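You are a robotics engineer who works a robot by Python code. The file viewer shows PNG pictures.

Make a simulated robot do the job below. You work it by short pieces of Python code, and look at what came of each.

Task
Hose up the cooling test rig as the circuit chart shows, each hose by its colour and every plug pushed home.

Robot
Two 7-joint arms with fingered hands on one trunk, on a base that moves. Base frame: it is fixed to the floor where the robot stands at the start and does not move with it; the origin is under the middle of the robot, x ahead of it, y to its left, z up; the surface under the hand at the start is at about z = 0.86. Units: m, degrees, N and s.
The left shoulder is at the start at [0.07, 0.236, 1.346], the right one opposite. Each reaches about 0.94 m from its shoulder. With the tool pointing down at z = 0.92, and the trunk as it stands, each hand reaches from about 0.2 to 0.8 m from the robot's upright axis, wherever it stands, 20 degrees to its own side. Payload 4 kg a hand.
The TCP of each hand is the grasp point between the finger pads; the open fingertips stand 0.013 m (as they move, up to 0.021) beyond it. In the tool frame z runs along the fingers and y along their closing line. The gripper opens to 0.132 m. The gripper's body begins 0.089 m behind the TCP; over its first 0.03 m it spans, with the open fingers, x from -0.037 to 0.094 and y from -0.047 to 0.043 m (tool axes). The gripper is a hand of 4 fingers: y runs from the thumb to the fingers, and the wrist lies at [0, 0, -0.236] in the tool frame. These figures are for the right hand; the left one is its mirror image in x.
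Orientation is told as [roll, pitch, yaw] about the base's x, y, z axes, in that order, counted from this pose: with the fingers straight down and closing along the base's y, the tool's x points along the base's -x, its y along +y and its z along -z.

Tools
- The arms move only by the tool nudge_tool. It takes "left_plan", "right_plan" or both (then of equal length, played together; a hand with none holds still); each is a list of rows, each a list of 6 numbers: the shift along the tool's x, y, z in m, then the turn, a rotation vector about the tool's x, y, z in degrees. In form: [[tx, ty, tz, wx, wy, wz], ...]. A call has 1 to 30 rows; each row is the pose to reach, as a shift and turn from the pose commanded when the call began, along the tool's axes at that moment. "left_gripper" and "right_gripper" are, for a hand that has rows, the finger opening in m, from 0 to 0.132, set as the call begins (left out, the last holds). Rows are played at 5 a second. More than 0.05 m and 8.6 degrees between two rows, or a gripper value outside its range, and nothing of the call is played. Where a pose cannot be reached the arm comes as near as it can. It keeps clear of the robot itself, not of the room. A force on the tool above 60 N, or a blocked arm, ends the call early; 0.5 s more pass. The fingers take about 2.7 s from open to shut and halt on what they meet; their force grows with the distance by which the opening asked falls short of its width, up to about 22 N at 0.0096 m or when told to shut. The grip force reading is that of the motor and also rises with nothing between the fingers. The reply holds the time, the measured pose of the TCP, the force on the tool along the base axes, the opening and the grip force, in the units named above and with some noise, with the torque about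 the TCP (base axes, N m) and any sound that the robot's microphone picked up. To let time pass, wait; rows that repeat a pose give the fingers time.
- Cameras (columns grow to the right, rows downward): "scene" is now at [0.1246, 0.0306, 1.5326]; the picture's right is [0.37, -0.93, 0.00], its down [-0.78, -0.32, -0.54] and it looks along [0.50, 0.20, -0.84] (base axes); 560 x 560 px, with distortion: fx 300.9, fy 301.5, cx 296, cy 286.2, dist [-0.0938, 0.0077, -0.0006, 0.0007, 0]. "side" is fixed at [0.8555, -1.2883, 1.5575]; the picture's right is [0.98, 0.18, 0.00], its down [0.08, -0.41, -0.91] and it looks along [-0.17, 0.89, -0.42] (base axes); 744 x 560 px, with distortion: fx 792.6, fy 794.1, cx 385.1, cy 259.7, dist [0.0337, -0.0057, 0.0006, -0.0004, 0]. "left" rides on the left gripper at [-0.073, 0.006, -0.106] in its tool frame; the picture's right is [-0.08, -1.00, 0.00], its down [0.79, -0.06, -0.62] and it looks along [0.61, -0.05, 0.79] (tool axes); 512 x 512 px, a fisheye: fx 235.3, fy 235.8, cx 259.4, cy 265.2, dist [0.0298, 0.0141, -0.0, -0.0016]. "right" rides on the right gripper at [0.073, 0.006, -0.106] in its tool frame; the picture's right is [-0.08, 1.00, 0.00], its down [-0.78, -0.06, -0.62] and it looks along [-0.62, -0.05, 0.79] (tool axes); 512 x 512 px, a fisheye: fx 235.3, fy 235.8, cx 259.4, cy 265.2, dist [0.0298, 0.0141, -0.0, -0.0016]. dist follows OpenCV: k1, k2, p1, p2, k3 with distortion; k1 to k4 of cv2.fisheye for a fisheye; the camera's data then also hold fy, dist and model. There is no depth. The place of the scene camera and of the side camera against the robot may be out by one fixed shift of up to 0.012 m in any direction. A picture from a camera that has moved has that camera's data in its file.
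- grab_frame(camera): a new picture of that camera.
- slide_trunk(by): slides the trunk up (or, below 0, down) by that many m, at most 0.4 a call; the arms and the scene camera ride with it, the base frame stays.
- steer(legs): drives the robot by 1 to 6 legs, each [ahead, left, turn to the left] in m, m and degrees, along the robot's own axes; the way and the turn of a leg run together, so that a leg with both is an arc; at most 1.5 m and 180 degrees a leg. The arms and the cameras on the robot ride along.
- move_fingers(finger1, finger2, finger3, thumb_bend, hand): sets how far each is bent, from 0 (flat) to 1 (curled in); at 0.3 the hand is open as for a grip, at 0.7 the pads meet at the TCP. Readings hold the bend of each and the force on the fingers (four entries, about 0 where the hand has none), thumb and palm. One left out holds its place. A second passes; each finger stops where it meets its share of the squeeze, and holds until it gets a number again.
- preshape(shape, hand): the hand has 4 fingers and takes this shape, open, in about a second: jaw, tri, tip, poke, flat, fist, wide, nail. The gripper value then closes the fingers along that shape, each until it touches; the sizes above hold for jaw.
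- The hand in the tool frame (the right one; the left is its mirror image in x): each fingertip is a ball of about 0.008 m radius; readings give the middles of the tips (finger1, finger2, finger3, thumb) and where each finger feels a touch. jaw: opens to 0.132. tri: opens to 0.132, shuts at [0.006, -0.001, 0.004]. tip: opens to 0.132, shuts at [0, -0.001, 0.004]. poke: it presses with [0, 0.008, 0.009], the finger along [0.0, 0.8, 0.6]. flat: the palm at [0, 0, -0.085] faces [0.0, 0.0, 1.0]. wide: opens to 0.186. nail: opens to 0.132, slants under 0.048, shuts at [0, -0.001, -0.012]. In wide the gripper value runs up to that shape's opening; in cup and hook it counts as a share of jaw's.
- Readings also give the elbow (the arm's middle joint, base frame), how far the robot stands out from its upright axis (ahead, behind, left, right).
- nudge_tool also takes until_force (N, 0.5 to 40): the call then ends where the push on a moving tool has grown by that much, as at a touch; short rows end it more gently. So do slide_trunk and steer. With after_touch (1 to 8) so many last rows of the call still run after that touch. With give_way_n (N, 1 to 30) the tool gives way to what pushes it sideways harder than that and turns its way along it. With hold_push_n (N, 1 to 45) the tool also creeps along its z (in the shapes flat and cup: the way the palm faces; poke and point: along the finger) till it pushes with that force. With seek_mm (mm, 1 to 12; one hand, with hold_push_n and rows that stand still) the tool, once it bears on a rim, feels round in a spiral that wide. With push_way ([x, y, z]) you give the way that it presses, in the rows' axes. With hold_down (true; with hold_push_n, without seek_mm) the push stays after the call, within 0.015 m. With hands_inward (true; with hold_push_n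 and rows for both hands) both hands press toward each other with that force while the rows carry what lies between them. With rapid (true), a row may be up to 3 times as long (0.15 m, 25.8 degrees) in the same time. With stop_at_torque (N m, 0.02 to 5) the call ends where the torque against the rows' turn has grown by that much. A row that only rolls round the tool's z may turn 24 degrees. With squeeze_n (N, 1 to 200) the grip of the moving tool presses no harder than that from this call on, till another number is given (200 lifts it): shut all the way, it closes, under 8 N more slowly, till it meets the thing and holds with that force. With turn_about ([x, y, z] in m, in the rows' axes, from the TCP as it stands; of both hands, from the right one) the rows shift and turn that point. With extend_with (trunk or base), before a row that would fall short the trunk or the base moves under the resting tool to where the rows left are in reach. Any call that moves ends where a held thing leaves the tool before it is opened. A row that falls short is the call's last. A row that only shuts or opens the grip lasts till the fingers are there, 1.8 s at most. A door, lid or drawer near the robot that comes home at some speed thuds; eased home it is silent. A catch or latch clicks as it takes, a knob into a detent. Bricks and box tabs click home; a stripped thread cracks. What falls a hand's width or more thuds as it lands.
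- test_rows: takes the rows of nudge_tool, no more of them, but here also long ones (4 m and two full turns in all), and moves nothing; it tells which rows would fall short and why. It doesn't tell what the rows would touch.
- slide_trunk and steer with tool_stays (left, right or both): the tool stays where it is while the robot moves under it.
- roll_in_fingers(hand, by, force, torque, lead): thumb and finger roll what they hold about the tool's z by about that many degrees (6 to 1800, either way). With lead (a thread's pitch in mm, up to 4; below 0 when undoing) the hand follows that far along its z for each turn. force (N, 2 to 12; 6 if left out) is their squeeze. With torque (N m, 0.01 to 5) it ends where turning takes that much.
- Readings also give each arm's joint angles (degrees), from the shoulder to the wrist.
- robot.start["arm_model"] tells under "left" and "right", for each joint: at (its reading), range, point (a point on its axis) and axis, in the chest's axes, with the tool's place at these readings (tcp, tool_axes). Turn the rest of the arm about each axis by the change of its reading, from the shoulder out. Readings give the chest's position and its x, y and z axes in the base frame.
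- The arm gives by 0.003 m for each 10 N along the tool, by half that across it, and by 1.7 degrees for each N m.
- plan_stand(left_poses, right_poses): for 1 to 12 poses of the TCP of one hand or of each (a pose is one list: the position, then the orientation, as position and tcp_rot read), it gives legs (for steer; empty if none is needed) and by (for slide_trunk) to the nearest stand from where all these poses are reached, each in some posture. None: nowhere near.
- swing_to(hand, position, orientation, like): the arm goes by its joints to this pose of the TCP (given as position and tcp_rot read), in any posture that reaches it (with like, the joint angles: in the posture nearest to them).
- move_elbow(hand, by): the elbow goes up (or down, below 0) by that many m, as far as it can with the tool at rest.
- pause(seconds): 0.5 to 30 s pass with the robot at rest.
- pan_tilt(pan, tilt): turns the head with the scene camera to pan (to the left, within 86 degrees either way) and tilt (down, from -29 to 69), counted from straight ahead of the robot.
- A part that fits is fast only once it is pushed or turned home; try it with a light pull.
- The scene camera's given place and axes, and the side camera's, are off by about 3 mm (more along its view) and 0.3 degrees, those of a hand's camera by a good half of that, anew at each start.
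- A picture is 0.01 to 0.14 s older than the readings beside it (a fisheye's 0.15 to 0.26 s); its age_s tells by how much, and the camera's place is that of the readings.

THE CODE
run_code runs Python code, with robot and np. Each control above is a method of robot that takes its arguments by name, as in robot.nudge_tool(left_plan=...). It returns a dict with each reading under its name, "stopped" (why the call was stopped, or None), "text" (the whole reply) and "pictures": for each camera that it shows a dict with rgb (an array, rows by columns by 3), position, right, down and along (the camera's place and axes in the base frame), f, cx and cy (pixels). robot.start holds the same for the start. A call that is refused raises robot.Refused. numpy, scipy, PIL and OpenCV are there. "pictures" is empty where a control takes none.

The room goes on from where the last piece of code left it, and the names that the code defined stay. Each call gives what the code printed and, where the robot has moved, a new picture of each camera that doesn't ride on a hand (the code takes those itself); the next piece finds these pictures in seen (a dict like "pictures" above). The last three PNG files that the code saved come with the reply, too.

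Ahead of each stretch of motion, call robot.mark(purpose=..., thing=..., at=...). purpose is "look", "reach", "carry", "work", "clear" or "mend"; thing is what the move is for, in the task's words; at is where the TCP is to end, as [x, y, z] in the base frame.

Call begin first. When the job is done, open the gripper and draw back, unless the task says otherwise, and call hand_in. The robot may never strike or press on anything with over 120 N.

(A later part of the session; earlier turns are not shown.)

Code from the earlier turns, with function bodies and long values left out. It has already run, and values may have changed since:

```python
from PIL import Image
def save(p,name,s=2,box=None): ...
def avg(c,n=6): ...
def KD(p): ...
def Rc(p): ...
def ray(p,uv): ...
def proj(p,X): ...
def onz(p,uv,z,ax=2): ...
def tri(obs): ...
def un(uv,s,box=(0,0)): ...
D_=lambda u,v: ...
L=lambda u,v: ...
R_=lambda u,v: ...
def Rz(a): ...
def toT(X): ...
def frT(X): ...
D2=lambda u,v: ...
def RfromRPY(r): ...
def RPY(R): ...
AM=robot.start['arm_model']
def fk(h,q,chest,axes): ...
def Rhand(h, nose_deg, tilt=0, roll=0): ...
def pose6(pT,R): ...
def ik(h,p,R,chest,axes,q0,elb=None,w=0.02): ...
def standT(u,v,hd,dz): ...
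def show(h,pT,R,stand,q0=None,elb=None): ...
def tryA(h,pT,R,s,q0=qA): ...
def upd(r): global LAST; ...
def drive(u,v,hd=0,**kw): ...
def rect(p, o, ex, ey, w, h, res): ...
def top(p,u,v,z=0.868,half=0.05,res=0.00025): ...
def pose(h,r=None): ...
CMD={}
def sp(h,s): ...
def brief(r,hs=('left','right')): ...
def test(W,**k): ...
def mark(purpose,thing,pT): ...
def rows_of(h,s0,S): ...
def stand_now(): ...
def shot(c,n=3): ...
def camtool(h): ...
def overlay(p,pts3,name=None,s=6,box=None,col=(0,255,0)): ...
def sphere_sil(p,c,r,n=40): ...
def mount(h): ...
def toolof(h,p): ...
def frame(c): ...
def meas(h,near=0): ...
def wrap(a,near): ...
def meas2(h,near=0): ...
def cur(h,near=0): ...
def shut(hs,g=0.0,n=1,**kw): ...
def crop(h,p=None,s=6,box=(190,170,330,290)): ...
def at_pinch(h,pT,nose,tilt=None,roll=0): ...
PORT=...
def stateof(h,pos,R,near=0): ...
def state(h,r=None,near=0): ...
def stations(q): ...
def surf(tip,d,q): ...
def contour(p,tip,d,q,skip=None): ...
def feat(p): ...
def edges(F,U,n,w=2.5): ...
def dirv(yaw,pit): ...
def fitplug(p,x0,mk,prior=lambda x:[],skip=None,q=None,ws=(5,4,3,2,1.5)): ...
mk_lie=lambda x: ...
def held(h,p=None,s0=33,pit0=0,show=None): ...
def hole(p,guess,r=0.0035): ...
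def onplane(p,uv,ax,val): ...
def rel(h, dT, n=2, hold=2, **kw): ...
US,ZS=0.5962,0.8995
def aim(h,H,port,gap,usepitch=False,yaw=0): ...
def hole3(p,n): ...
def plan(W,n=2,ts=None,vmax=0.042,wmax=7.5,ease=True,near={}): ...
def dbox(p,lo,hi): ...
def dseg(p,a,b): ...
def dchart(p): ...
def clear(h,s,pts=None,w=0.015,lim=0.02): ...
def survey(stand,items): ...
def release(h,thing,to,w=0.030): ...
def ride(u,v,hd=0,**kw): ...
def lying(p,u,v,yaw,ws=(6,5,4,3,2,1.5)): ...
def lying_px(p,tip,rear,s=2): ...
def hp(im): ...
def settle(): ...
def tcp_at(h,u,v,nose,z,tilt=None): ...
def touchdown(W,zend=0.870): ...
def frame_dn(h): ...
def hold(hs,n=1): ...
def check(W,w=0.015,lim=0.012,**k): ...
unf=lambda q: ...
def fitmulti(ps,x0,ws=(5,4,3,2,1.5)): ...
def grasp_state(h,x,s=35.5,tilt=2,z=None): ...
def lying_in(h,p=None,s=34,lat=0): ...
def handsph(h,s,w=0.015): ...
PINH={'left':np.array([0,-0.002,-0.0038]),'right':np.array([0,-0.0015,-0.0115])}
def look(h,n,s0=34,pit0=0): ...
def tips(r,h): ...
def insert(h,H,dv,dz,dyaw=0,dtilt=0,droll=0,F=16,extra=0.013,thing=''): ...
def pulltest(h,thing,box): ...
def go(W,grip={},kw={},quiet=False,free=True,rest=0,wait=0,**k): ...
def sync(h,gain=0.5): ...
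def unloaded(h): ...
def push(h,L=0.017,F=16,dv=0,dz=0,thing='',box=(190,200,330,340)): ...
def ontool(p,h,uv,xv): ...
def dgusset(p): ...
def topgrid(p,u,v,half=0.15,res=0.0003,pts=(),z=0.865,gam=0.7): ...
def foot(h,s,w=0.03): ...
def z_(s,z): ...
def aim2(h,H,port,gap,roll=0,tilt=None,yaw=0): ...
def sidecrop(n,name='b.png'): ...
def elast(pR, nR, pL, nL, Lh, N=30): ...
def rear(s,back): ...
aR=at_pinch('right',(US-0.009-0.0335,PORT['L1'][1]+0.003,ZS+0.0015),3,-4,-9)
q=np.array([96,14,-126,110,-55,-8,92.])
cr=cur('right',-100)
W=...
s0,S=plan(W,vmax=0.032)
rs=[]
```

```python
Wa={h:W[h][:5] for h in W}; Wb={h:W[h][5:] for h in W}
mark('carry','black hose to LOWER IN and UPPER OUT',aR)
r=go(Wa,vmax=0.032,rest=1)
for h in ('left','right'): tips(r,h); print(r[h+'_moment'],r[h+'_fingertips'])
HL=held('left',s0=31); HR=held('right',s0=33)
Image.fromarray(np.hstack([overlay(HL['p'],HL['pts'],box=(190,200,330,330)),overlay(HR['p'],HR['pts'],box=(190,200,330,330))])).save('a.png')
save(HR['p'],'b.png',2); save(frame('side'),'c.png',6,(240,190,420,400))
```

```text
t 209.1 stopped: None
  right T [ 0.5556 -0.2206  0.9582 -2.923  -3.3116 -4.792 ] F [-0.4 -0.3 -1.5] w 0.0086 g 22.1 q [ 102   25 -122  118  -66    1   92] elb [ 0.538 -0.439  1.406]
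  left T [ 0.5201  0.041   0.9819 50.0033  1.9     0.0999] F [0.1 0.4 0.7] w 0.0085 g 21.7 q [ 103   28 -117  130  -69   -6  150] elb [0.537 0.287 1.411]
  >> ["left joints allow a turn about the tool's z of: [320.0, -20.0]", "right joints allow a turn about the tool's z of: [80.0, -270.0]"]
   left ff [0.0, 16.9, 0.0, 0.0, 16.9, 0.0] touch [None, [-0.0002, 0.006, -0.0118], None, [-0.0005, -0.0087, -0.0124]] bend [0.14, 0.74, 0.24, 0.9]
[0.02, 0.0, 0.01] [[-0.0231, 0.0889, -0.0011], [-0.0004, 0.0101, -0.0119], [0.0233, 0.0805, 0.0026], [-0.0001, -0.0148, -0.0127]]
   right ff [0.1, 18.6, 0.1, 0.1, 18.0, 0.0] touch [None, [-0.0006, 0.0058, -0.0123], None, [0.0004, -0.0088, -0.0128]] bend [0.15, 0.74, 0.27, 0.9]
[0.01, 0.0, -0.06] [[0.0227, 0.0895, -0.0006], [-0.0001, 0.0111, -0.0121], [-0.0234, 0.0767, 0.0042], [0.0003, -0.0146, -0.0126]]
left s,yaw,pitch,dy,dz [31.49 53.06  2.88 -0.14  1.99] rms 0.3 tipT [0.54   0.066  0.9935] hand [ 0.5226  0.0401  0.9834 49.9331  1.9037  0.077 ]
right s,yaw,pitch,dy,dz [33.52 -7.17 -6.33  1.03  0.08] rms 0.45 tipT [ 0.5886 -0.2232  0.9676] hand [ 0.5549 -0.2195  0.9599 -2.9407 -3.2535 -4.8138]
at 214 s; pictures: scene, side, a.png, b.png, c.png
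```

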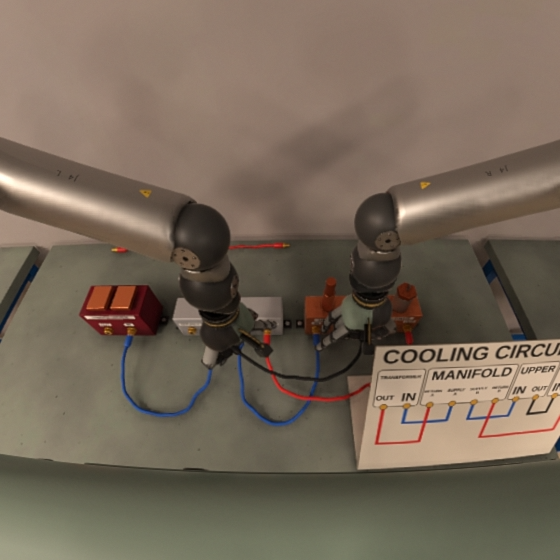

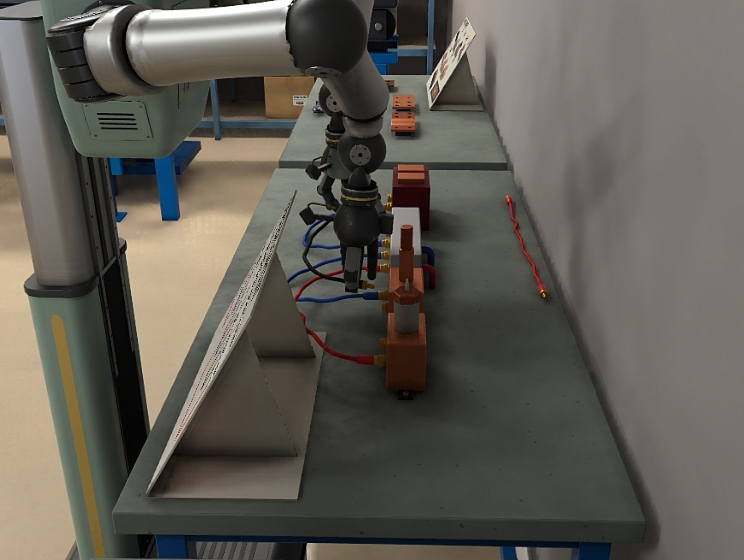

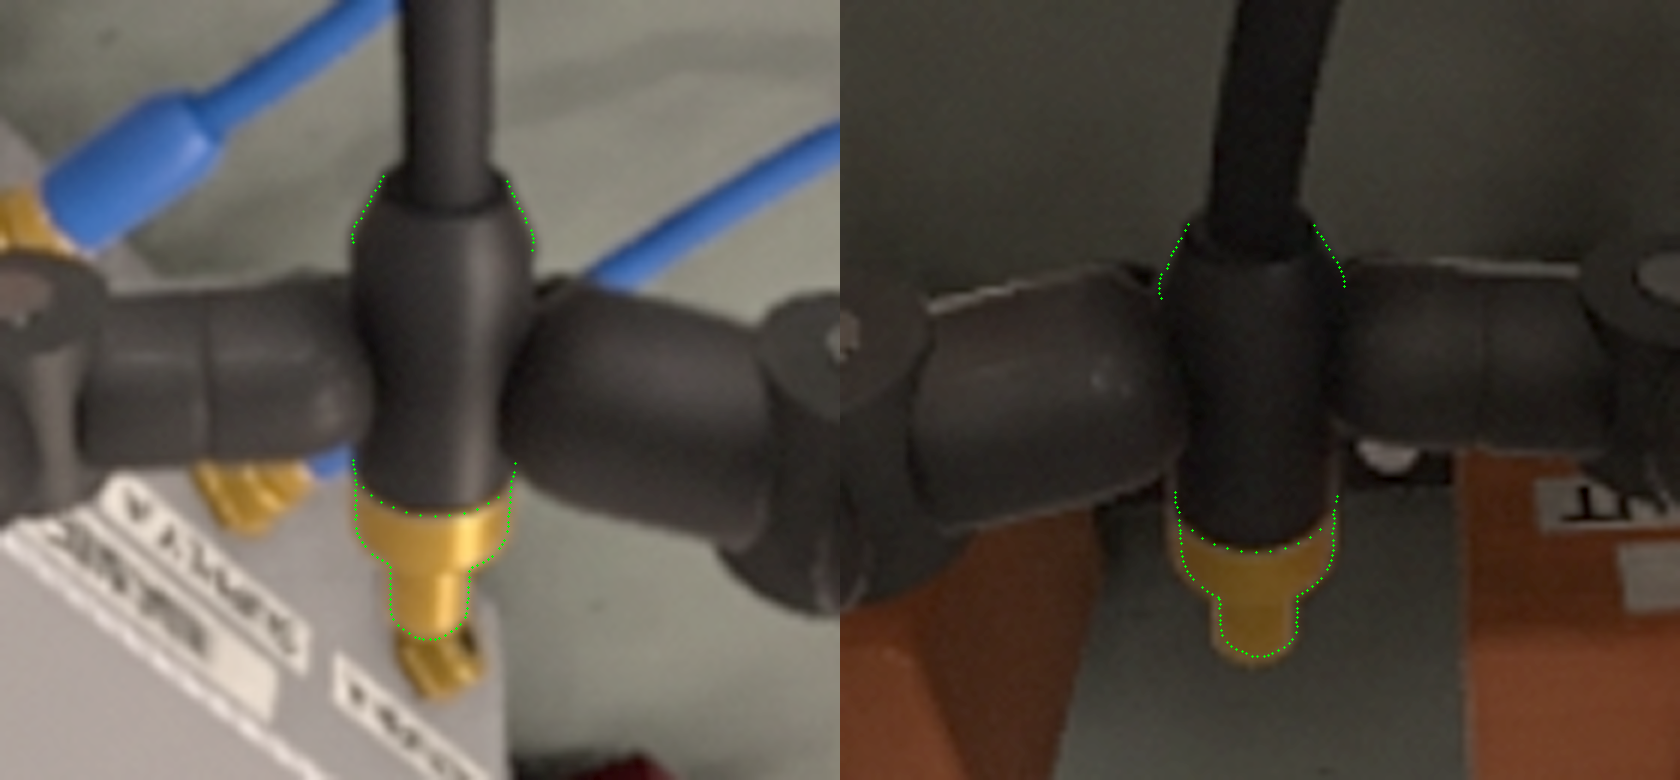

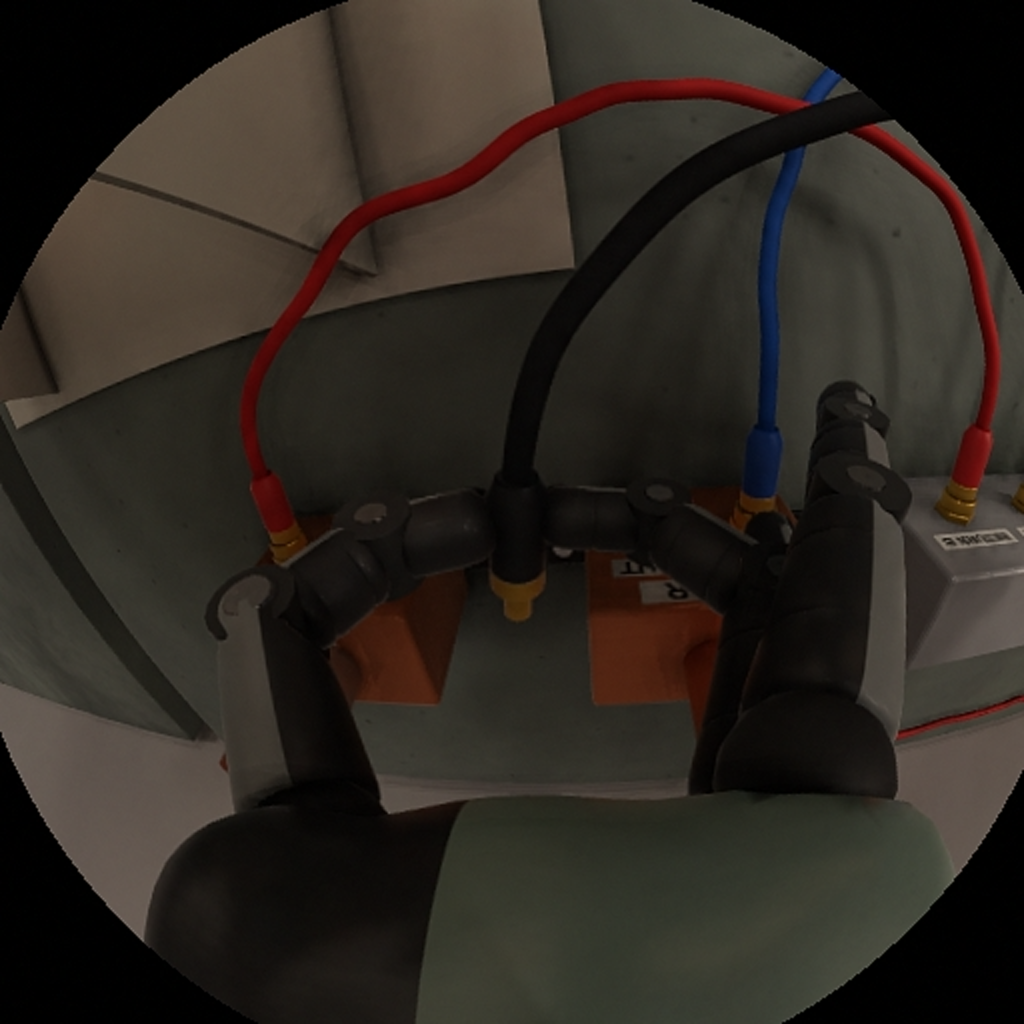

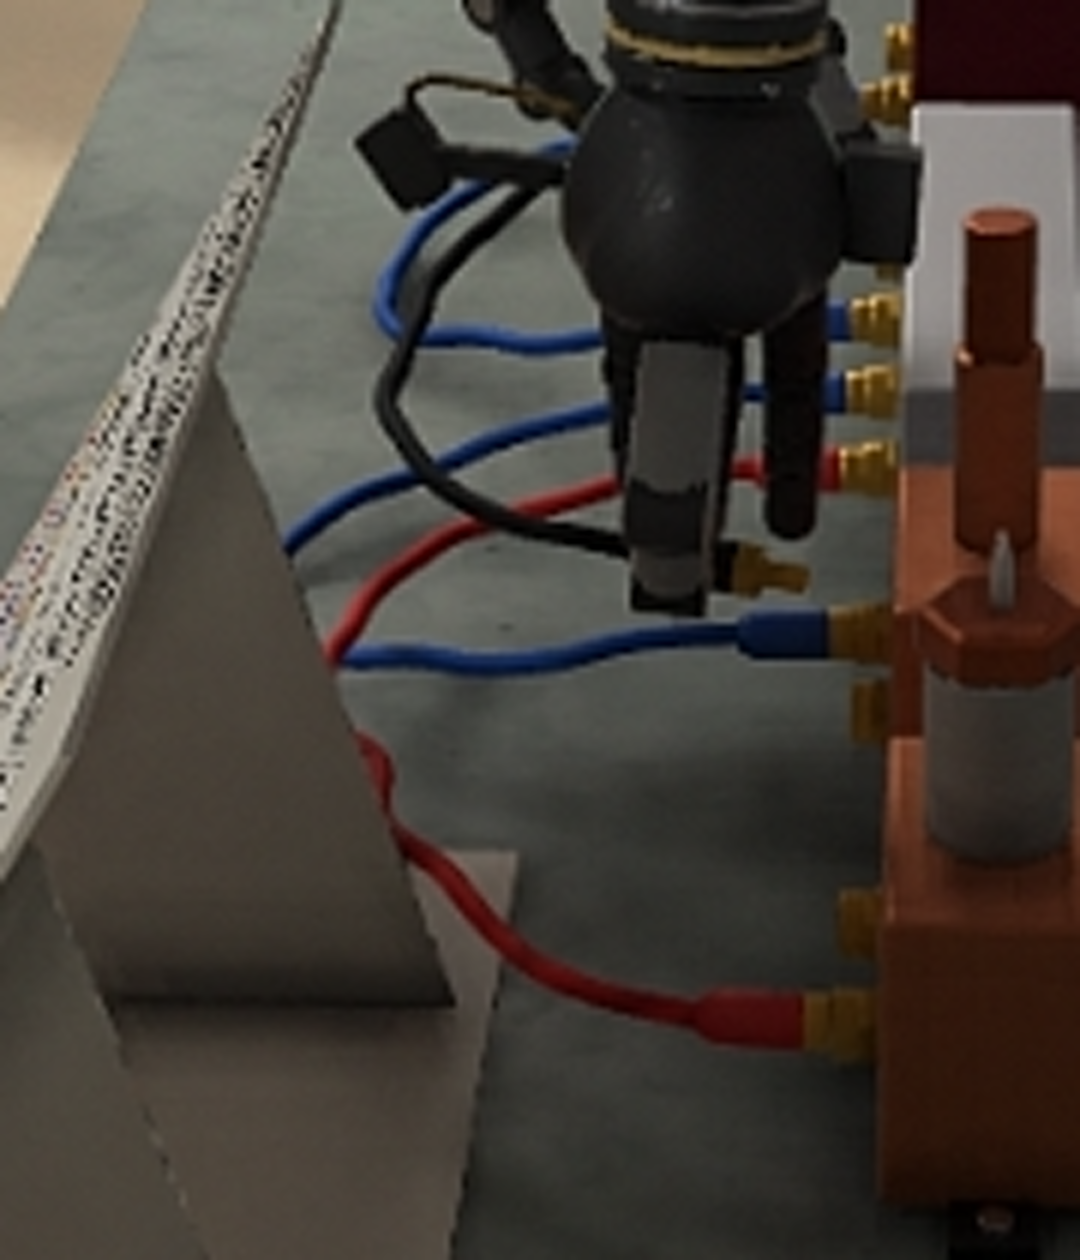

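```python
p=HR['p']; sd=frame('side')
foot_=onplane(p,un((377,274),2),2,0.864); print('gusset foot',foot_.round(4))
for uv in [(97,177),(200,210),(300,245)]: print(uv,onplane(p,un(uv,2),1,foot_[1]).round(4))
print('side foot',onplane(sd,un((455,1003),6,(240,190)),2,0.864).round(4))
for uv in [(216,372),(290,555),(380,800)]: print(uv,onplane(sd,un(uv,6,(240,190)),1,foot_[1]).round(4))
cam=toT(p['position']); print('cam',cam.round(4),'corner',onplane(sd,un((355,143),6,(240,190)),1,cam[1]).round(4),'hand',HR['st'].round(4))
print('red at gusset',onplane(p,un((325,252),2),1,foot_[1]).round(4),'L2 plug rear',onplane(p,un((262,478),2),2,ZS).round(4))
print('tip side',onplane(sd,un((808,579),6,(240,190)),1,HR['tip'][1]).round(4),HR['tip'].round(4))
```

```text
gusset foot [ 0.4913 -0.2822  0.864 ]
(97, 177) [ 0.4538 -0.2822  0.997 ]
(200, 210) [ 0.4626 -0.2822  0.9682]
(300, 245) [ 0.4751 -0.2822  0.9242]
side foot [ 0.4959 -0.285   0.864 ]
(216, 372) [ 0.4402 -0.2822  1.0522]
(290, 555) [ 0.4568 -0.2822  0.9995]
(380, 800) [ 0.4775 -0.2822  0.9259]
cam [ 0.4889 -0.2011  1.069 ] corner [ 0.4675 -0.2011  1.0845] hand [ 0.5549 -0.2195  0.9599 -2.9407 -3.2535 -4.8138]
red at gusset [ 0.4786 -0.2822  0.908 ] L2 plug rear [ 0.567  -0.351   0.8995]
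tip side [ 0.5912 -0.2232  0.9647] [ 0.5886 -0.2232  0.9676]
at 217 s; pictures: none, as the robot has not moved
```

```python
st=np.r_[0,0,0,4.5,-0.5,-9]; R=Rhand('right',*st[3:]); st[:3]=np.array([US+0.0015-0.009,PORT['L1'][1]+0.002,ZS+0.002])-toT(R@HR['tipH']); aR=st; print(aR.round(4),'plug dir',toT(R@HR['dH']).round(3))
W={'right':[[0.556,-0.282,0.93,2,-2,-8],aR],'left':[[0.512,-0.024,0.955,50,2,0],[0.51,-0.039,0.937,50,2,0]]}
check(W,vmax=0.02,lim=0.005)
r=go(W,vmax=0.02,rest=2)
for h in ('left','right'): tips(r,h); print(r[h+'_moment'])
H=look('right','L1',s0=33,pit0=-4); sidecrop('L1'); save(H['p'],'c.png',2)
```

```text
[ 0.5552 -0.3009  0.8921  4.5    -0.5    -9.    ] plug dir [ 0.998  0.005 -0.057]
8 rows
   right 6 [ 0.555 -0.299  0.898  4.21  -0.726 -8.913] ikerr 0.0 {'gusset': (0.0, 4)}
   right 7 [ 0.555 -0.301  0.892  4.5   -0.5   -9.   ] ikerr 0.0 {'gusset': (-0.002, 4)}
  hand gap min 0.094 span [0.263 0.262 0.261 0.262 0.263 0.266 0.268 0.27 ]
8 rows: every row is in reach
left fingertips at the last pose, as now bent (base frame): [[0.574, -0.025, 0.937], [0.518, 0.035, 0.949], [0.59, 0.019, 0.935], [0.496, 0.048, 0.95]]
right fingertips at the last pose, as now bent (base frame): [[0.551, -0.131, 0.878], [0.591, -0.199, 0.9], [0.599, -0.133, 0.875], [0.597, -0.224, 0.906]]
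t 222.5 stopped: None
  right T [ 0.5544 -0.302   0.891   4.5918 -0.607  -8.6995] F [ 0.9  0.3 -0.5] w 0.0086 g 22.4 q [  95   32 -128  117  -65  -13   76] elb [ 0.52  -0.483  1.361]
  left T [ 0.508  -0.0405  0.936  50.1     2.      0.    ] F [ 0.2 -0.4  0.6] w 0.0085 g 21.9 q [  94   12 -116  120  -68  -10  156] elb [0.567 0.197 1.373]
  >> ["left joints allow a turn about the tool's z of: [340.0, -20.0]", "right joints allow a turn about the tool's z of: [100.0, -250.0]"]
   left ff [0.0, 16.9, 0.1, 0.0, 16.7, 0.1] touch [None, [-0.0002, 0.0063, -0.0115], None, [0.0002, -0.0096, -0.0121]] bend [0.14, 0.74, 0.24, 0.9]
[-0.01, -0.05, 0.06]
   right ff [0.0, 19.3, 0.0, 0.0, 18.5, 0.0] touch [None, [0.0006, 0.0059, -0.0121], None, [-0.0013, -0.0089, -0.0124]] bend [0.15, 0.74, 0.27, 0.9]
[-0.02, 0.02, -0.04]
right s,yaw,pitch,dy,dz [30.39  2.05 -0.73 -0.12 -0.01] rms 0.73 tipT [ 0.585  -0.2999  0.9032] hand [ 0.5545 -0.3011  0.892   4.6623 -0.5535 -8.6517]
hole [ 0.5983 -0.2986  0.9021] hole-tip (mm) [13.3  1.3 -1.2]
at 228 s; pictures: scene, side, a.png, b.png, c.png
```

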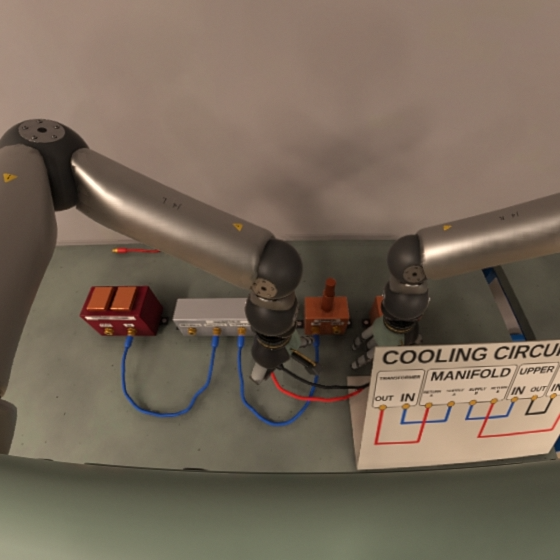

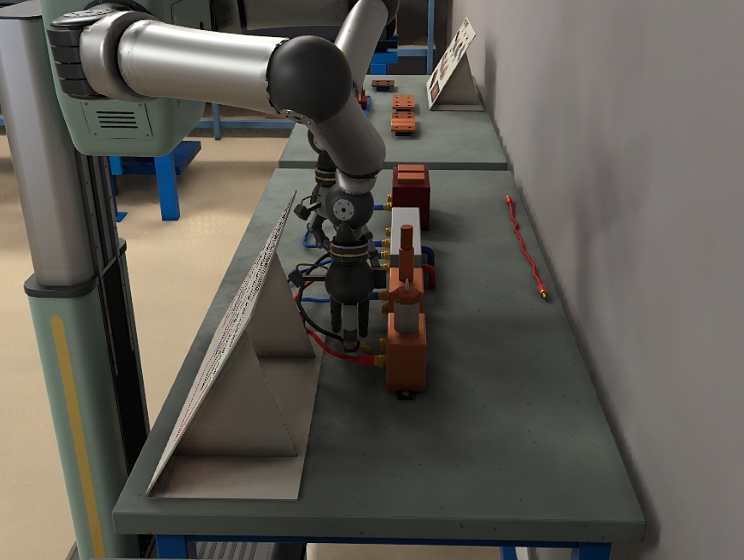

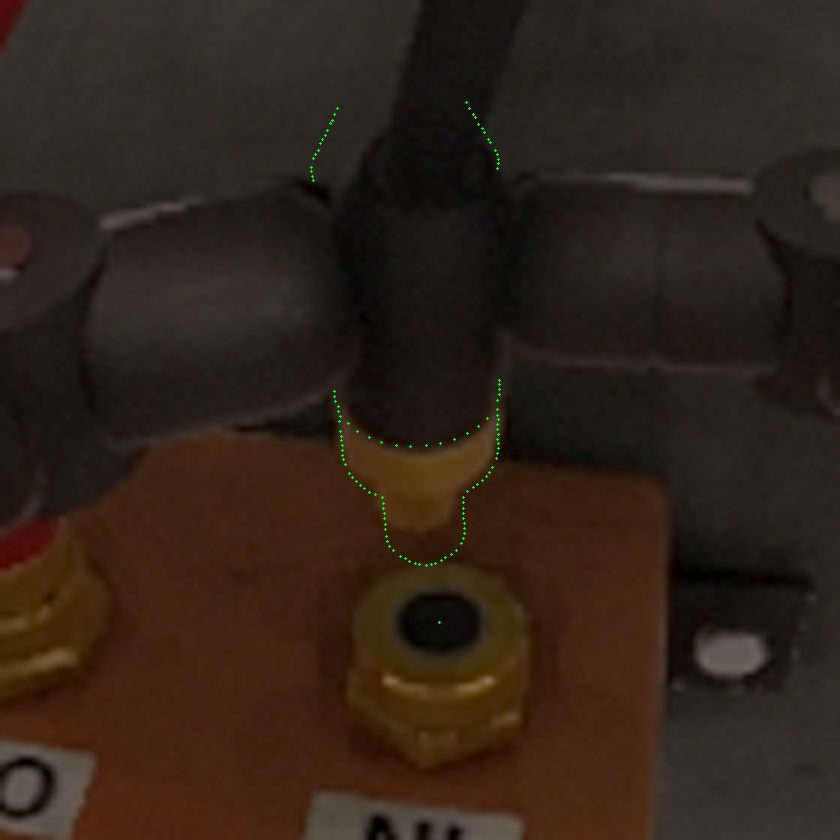

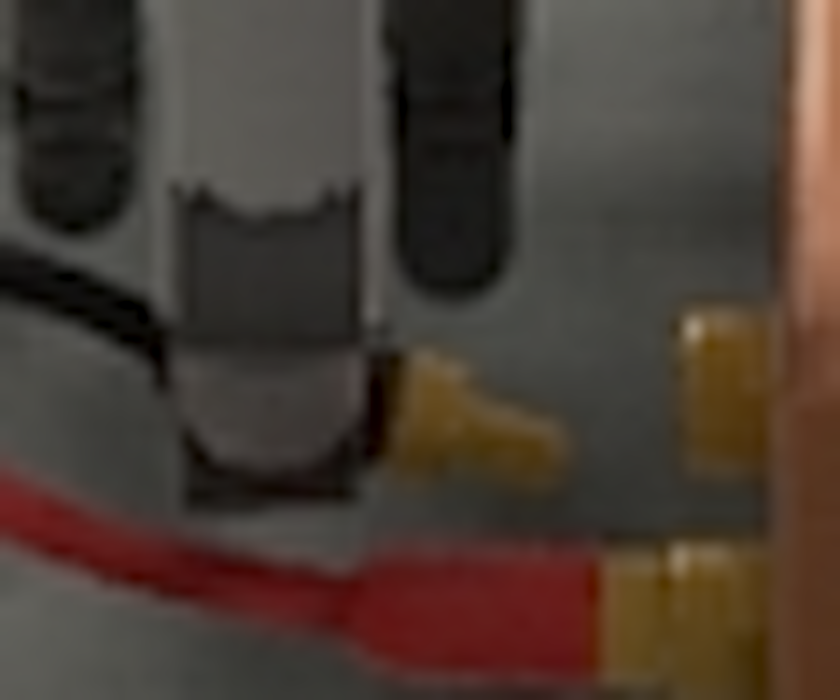

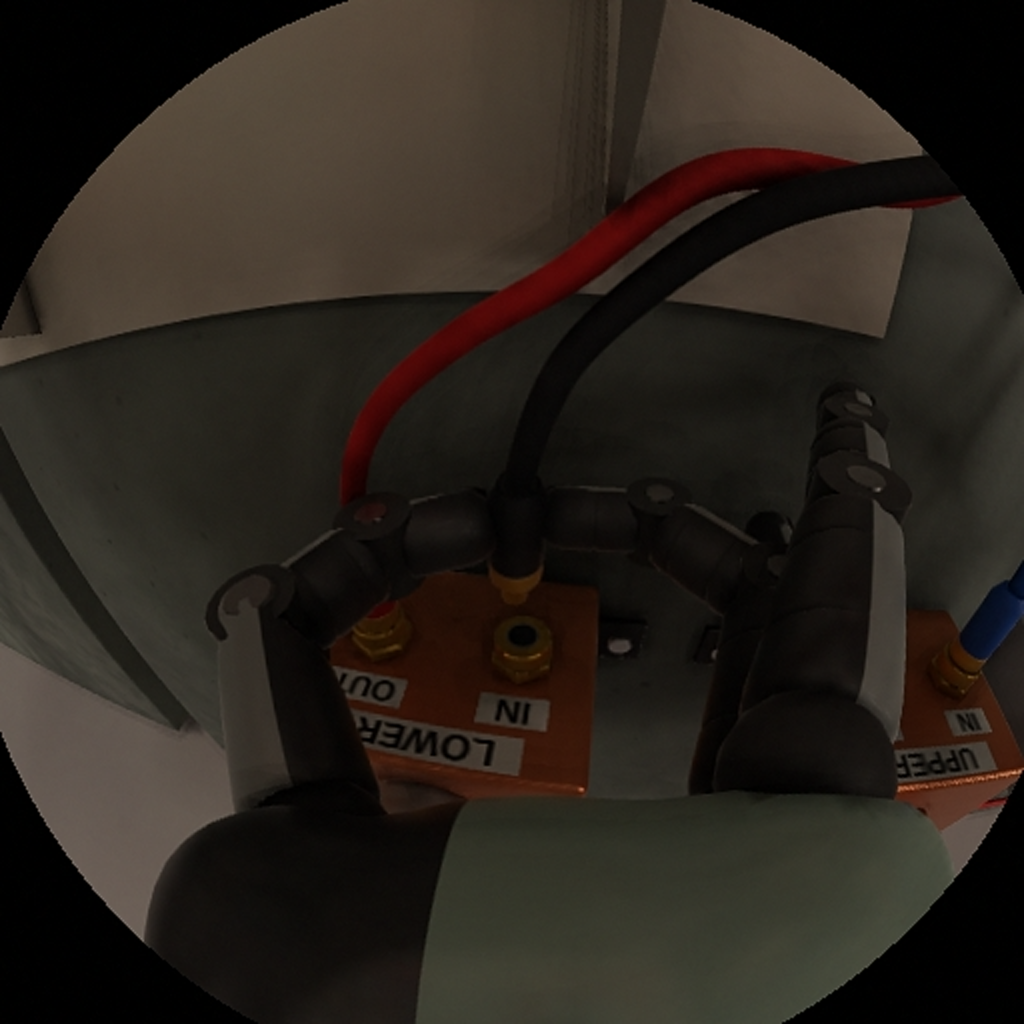

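```python
H=look('right','L1',s0=33,pit0=-18)
d=H['hole']-H['tip']; c=cur('right'); t=c+np.array([0.007,np.clip(d[1],-0.004,0.004),0.0085,0,0,0])
mark('work','black hose plug into LOWER IN',t+[0.02,0,-0.01,0,0,0])
r=go({'right':[t]},n=2,rest=2); tips(r,'right')
H=look('right','L1',s0=33,pit0=-17); sidecrop('L1')
```

```text
right s,yaw,pitch,dy,dz [ 32.61  -5.5  -22.85   1.14   0.13] rms 0.51 tipT [ 0.5844 -0.3026  0.8906] hand [ 0.5545 -0.3011  0.892   4.6762 -0.5455 -8.6623]
hole [ 0.5983 -0.2986  0.9021] hole-tip (mm) [13.9  4.  11.4]
t 234.0 stopped: None
  right T [ 0.5603 -0.2981  0.9002  4.6918 -0.607  -8.6995] F [-0.1 -0.3 -0.4] w 0.0086 g 21.5 q [  96   32 -127  116  -66  -12   76] elb [ 0.525 -0.485  1.368]
  >> ["right joints allow a turn about the tool's z of: [100.0, -250.0]"]
   right ff [0.1, 19.9, 0.1, 0.0, 19.2, 0.0] touch [None, [-0.0005, 0.0053, -0.0125], None, [-0.0007, -0.0087, -0.0126]] bend [0.15, 0.74, 0.27, 0.9]
right s,yaw,pitch,dy,dz [33.71  2.44  0.   -0.28  6.1 ] rms 0.7 tipT [ 0.5944 -0.2971  0.9061] hand [ 0.5606 -0.2976  0.9005  4.7051 -0.666  -8.6778]
hole [ 0.598  -0.2984  0.9014] hole-tip (mm) [ 3.6 -1.3 -4.7]
at 239 s; pictures: scene, side, a.png, b.png
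```

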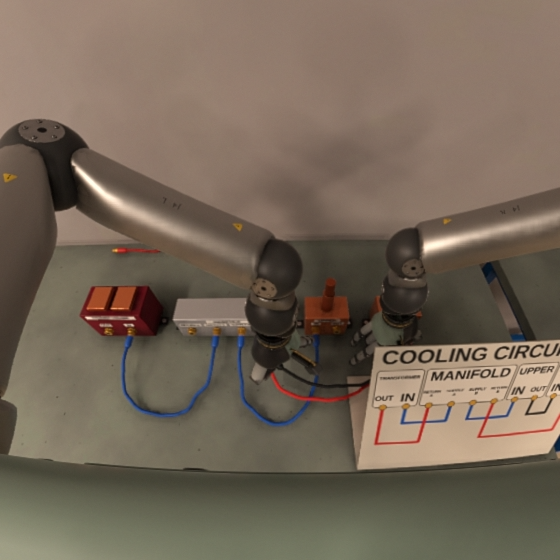

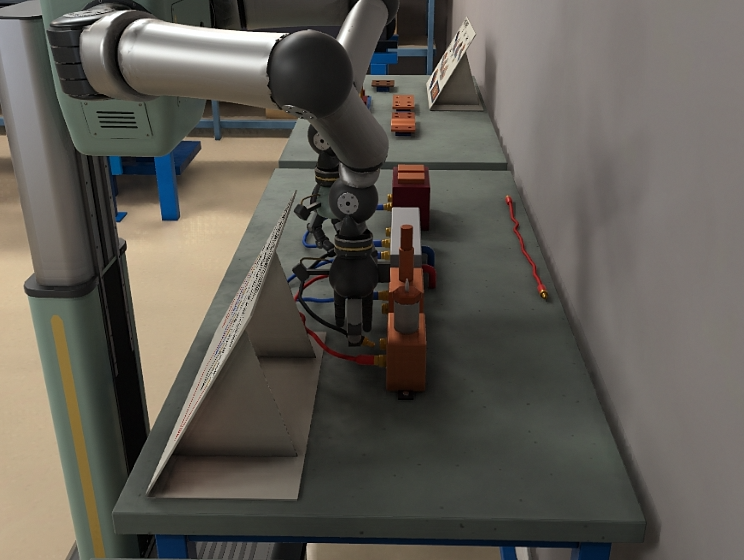

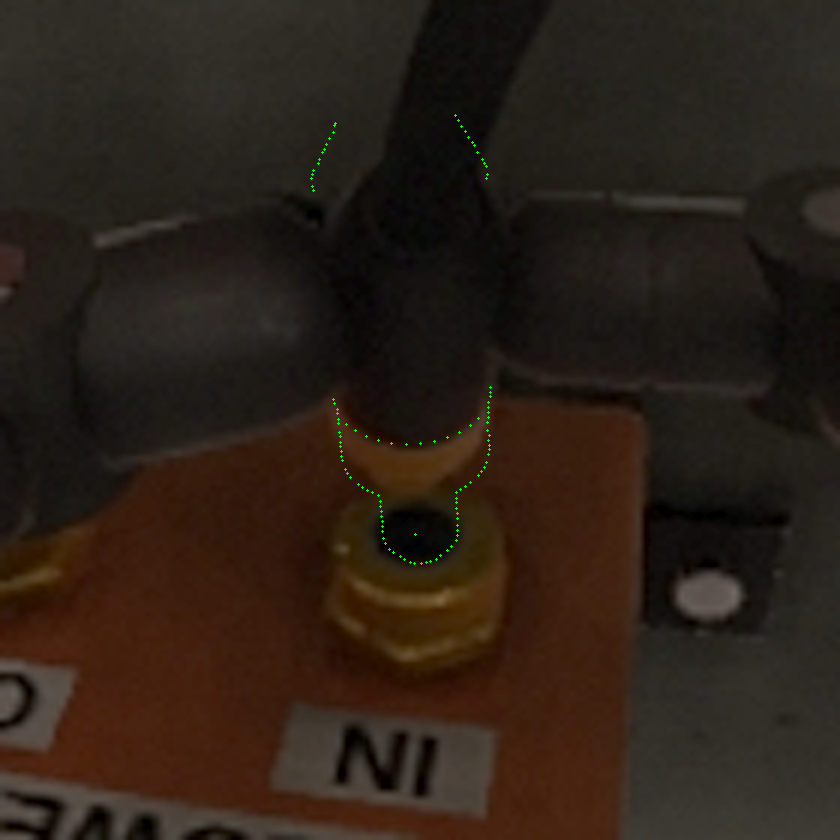

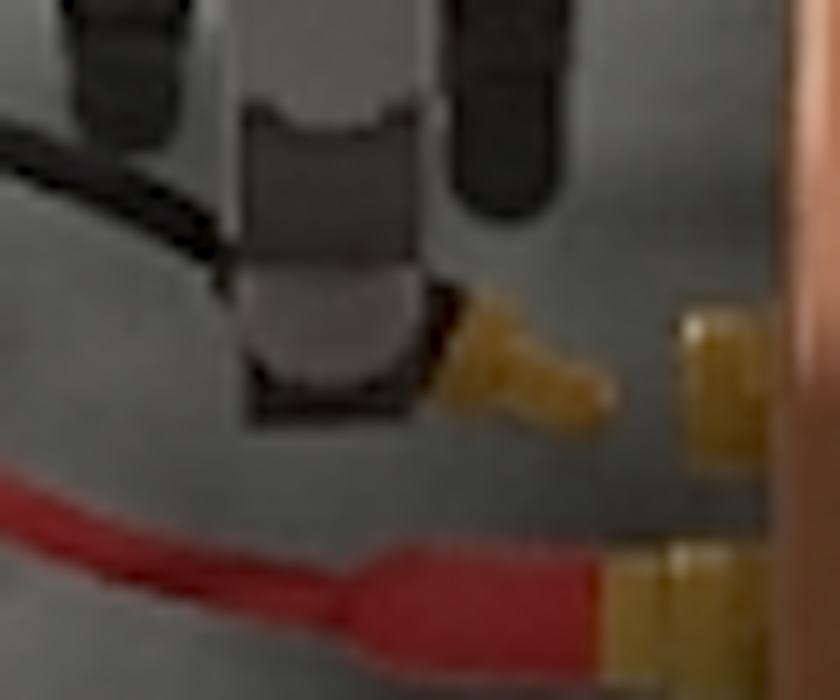

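```python
p=H['p']; b=H['box']
tipT=onplane(p,un((403,478),6,b),0,0.5885); holeT=onplane(p,un((415,535),6,b),0,0.598); print(tipT.round(4),holeT.round(4))
dv=float(np.clip(holeT[1]-tipT[1],-0.003,0.003))
c=cur('right'); m0=meas2('right')
S=[c+np.array([du,dv,dz,0,0,0]) for du,dz in [(0.004,0.003),(0.007,0.0033),(0.009,0.003),(0.0105,0.0027),(0.012,0.0024),(0.0135,0.002),(0.015,0.0016),(0.0165,0.0013)]]
r=upd(robot.nudge_tool(right_plan=rows_of('right',c,S),until_force=3)); CMD.pop('right',None); brief(r,['right']); tips(r,'right')
print('dv',dv,'moved',((meas2('right')-m0)[:3]*1e3).round(1))
sidecrop('L1'); Image.fromarray(crop('right',box=H['box'])).save('a.png')
```

```text
[ 0.5885 -0.2995  0.9027] [ 0.598  -0.2985  0.9016]
t 244.6 stopped: stopped in row 6 (right hand): the force on the tool changed by as much as was asked; the commanded pose now lies on the row's line, as far along as the tool got
  right T [ 0.5705 -0.2966  0.9024  4.6765 -0.5058 -8.6997] F [-0.9  0.7  0.3] w 0.0087 g 21.9 q [  96   32 -126  115  -66  -11   75] elb [ 0.519 -0.481  1.366]
  >> ["right joints allow a turn about the tool's z of: [100.0, -250.0]", "stopped in row 6 (right hand): the force on the tool changed by as much as was asked; the commanded pose now lies on the row's line, as far along as the tool got"]
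   right ff [0.0, 19.5, 0.0, 0.0, 18.7, 0.1] touch [None, [0.0009, 0.0063, -0.0116], None, [0.0005, -0.0083, -0.0131]] bend [0.15, 0.74, 0.27, 0.9]
dv 0.0010493915492464367 moved [11.3  0.3  2.5]
at 246 s; pictures: scene, side, b.png, a.png
```

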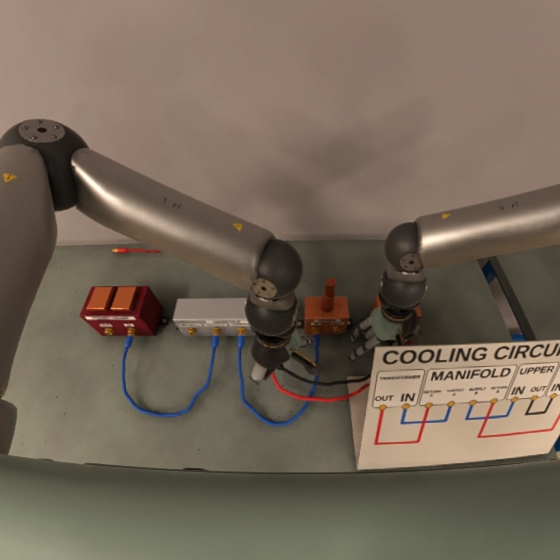

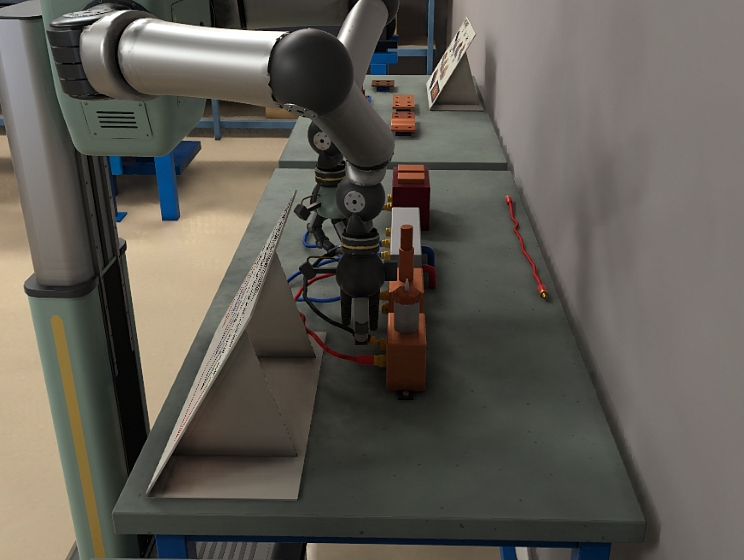

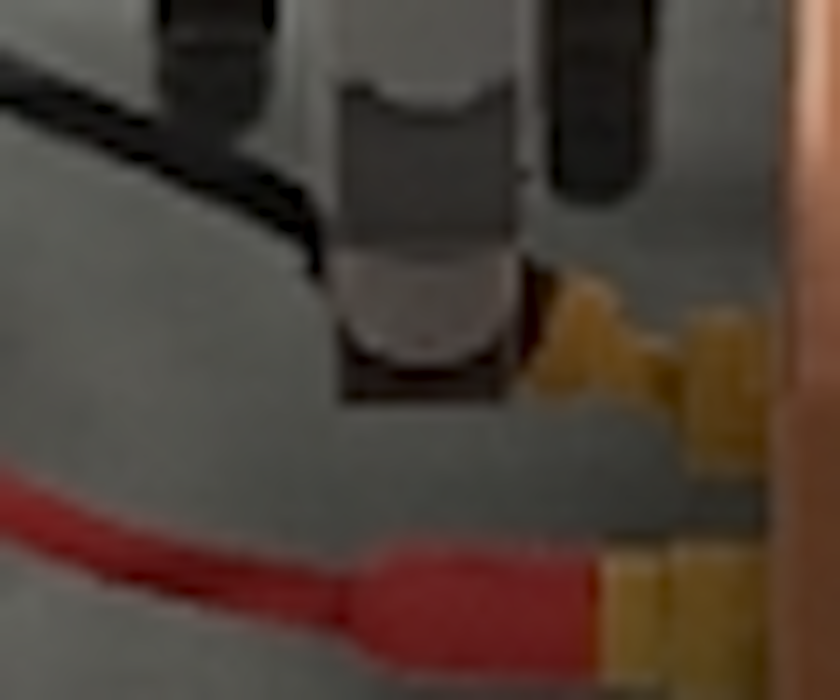

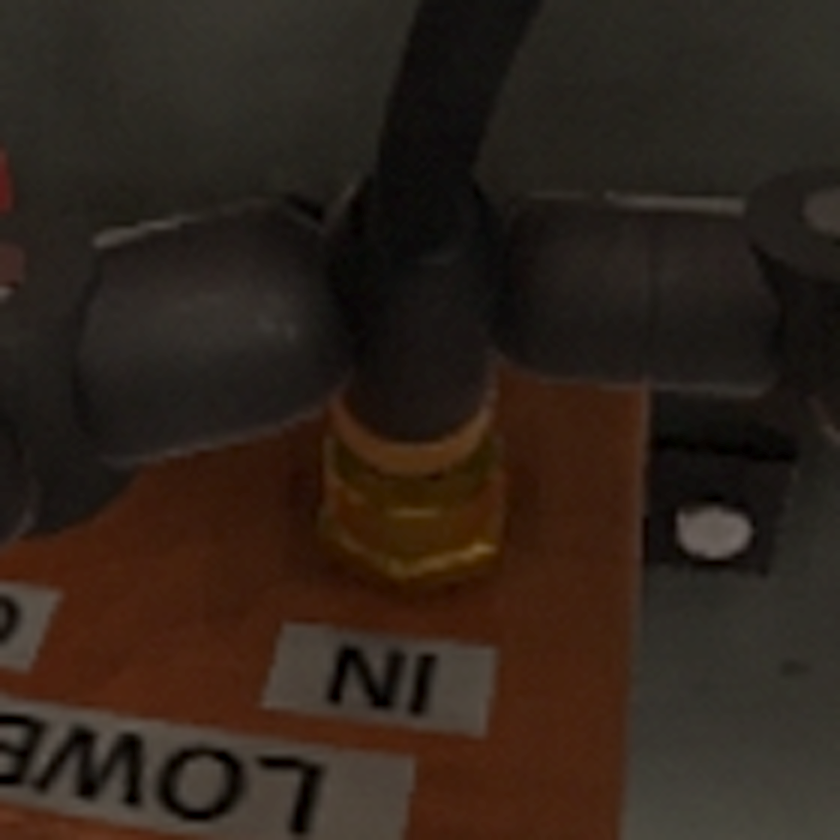

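```python
def lever(h,th0,s_,dz_total,dv_total,n=10,F=3):
    _,R=toolof(h,frame(h)); m0=meas2(h); th0=np.radians(th0); rows=[]
    for k in list(range(1,n+1))+[n,n]:
        f=k/n; th=np.arcsin(np.sin(th0)*(1-f))
        dT=np.array([-s_*(np.cos(th)-np.cos(th0))+0.002*f*f,dv_total*f,dz_total*f])
        rows.append([float(x) for x in np.r_[R.T@frT(dT),0,0,0]])
    r=upd(robot.nudge_tool(**{h+'_plan':rows},hold_push_n=F,push_way=[float(x) for x in R.T@frT([1,0,0])])); CMD.pop(h,None); brief(r,[h]); tips(r,h)
    print('moved',((meas2(h)-m0)[:3]*1e3).round(1),r[h+'_moment']); return r
r=lever('right',25,0.033,-0.0138,-0.002)
sidecrop('L1'); Image.fromarray(crop('right',box=H['box'])).save('a.png')
```

```text
t 248.9 stopped: None
  right T [ 0.567  -0.2999  0.8905  4.5464 -0.3036 -8.7999] F [-4.2  1.8  4.7] w 0.0088 g 21.8 q [  94   32 -127  114  -65  -12   74] elb [ 0.522 -0.481  1.361]
  >> ["right joints allow a turn about the tool's z of: [100.0, -250.0]"]
   right ff [0.0, 21.0, 0.0, 0.0, 20.7, 0.1] touch [None, [0.0, 0.0059, -0.0126], None, [-0.0004, -0.0089, -0.0129]] bend [0.15, 0.74, 0.27, 0.9]
moved [ -4.1  -1.7 -12.2] [0.06, -0.17, -0.02]
at 249 s; pictures: scene, side, b.png, a.png
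```

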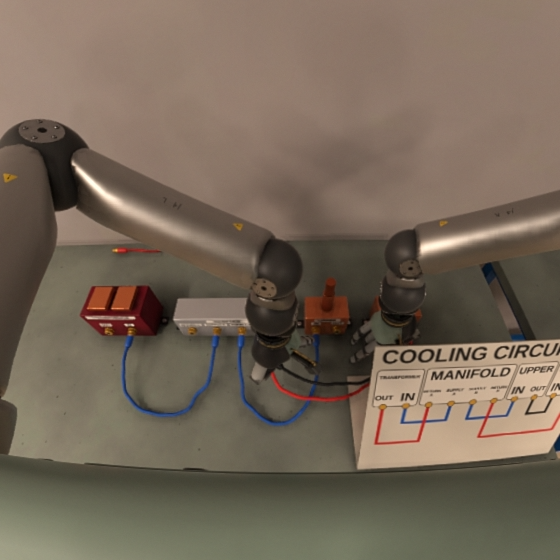

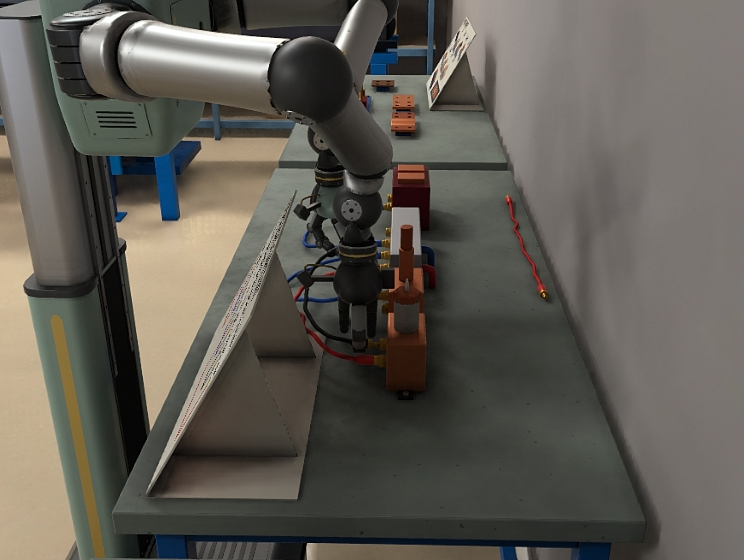

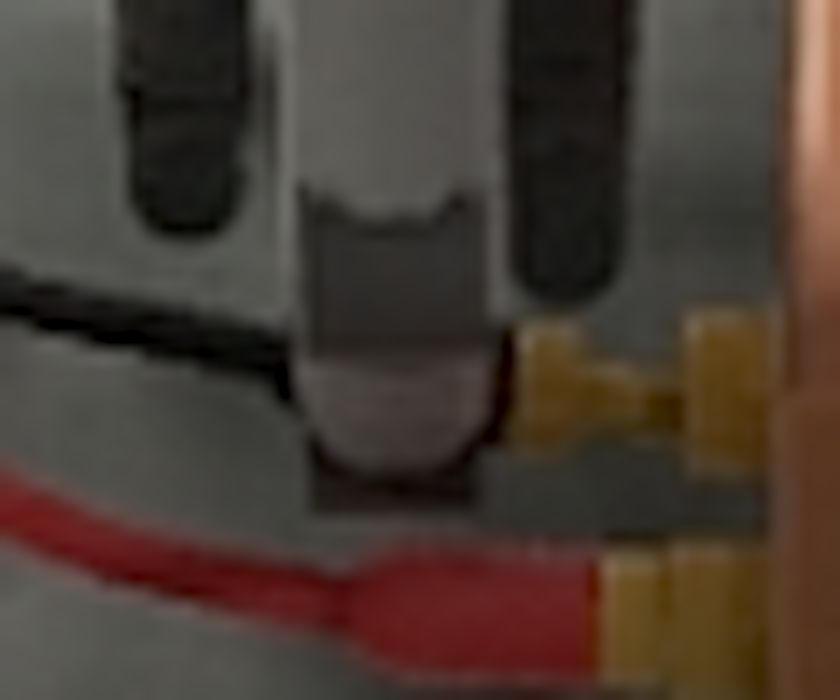

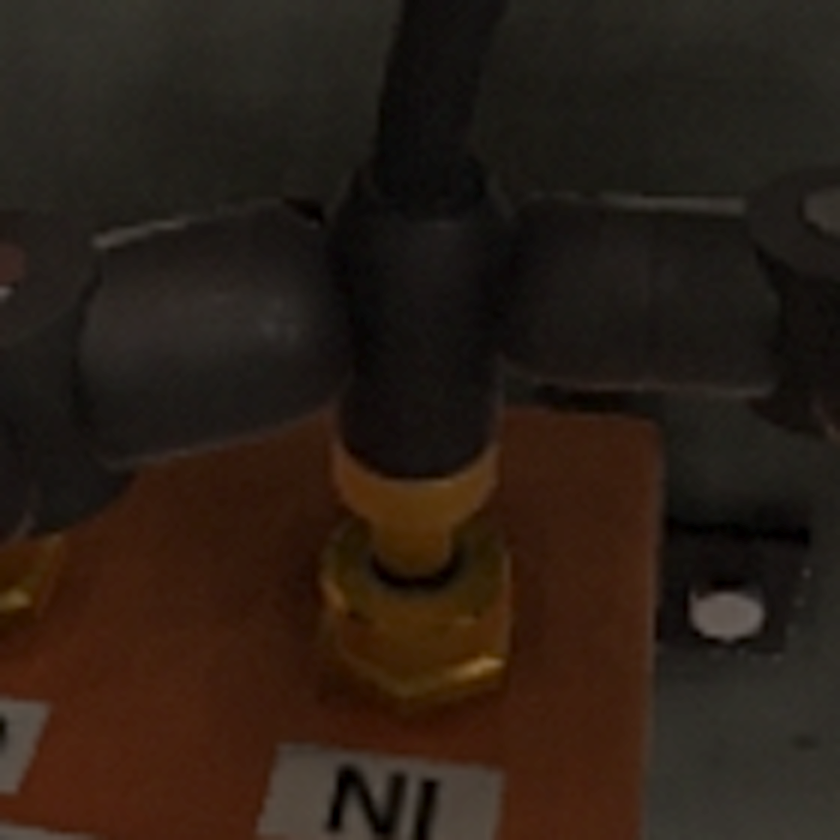

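```python
def pushhome(h,dz,dv=0,F=13):
    _,R=toolof(h,frame(h)); m0=meas2(h)
    path=[(-0.0005,0.4),(0,0.8),(0.001,1),(0.003,1),(0.006,1),(0.009,1),(0.012,1),(0.015,1),(0.018,1),(0.021,1),(0.024,1)]
    rows=[[float(x) for x in np.r_[R.T@frT([du,dv*f,dz*f]),0,0,0]] for du,f in path]
    r=upd(robot.nudge_tool(**{h+'_plan':rows},until_force=F)); CMD.pop(h,None); brief(r,[h]); tips(r,h)
    print('moved',((meas2(h)-m0)[:3]*1e3).round(1),r[h+'_moment']); return r
r=pushhome('right',0.0016,0.0008)
sidecrop('L1'); Image.fromarray(crop('right',box=H['box'])).save('a.png'); brief(r,['left']); tips(r,'left')
```

```text
t 251.4 stopped: stopped in row 10 (right hand): the force on the tool changed by as much as was asked; the commanded pose now lies on the row's line, as far along as the tool got
  right T [ 0.5746 -0.2992  0.8887  4.6619 -0.4048 -8.7998] F [-5.5  0.6  2.3] w 0.0084 g 21.8 q [  94   31 -126  112  -65  -11   73] elb [ 0.525 -0.479  1.361]
  >> ["right joints allow a turn about the tool's z of: [100.0, -250.0]", "stopped in row 10 (right hand): the force on the tool changed by as much as was asked; the commanded pose now lies on the row's line, as far along as the tool got"]
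   right ff [0.1, 19.6, 0.0, 0.0, 19.8, 0.1] touch [None, [-0.0001, 0.0058, -0.0124], None, [-0.0008, -0.0095, -0.0127]] bend [0.15, 0.74, 0.27, 0.9]
moved [8.1 0.9 0. ] [0.02, -0.14, -0.08]
t 251.4 stopped: stopped in row 10 (right hand): the force on the tool changed by as much as was asked; the commanded pose now lies on the row's line, as far along as the tool got
  left T [ 0.5086 -0.0413  0.9365 50.2035  2.      0.0999] F [-0.  -0.7 -0.8] w 0.0078 g 22.4 q [  94   12 -116  120  -68  -10  156] elb [0.566 0.195 1.368]
  >> ["right joints allow a turn about the tool's z of: [100.0, -250.0]", "stopped in row 10 (right hand): the force on the tool changed by as much as was asked; the commanded pose now lies on the row's line, as far along as the tool got"]
   left ff [0.0, 21.4, 0.0, 0.1, 18.4, 0.0] touch [None, [-0.0011, 0.0054, -0.0085], None, [0.0004, -0.0087, -0.0118]] bend [0.14, 0.74, 0.27, 0.9]
at 256 s; pictures: scene, side, b.png, a.png
```

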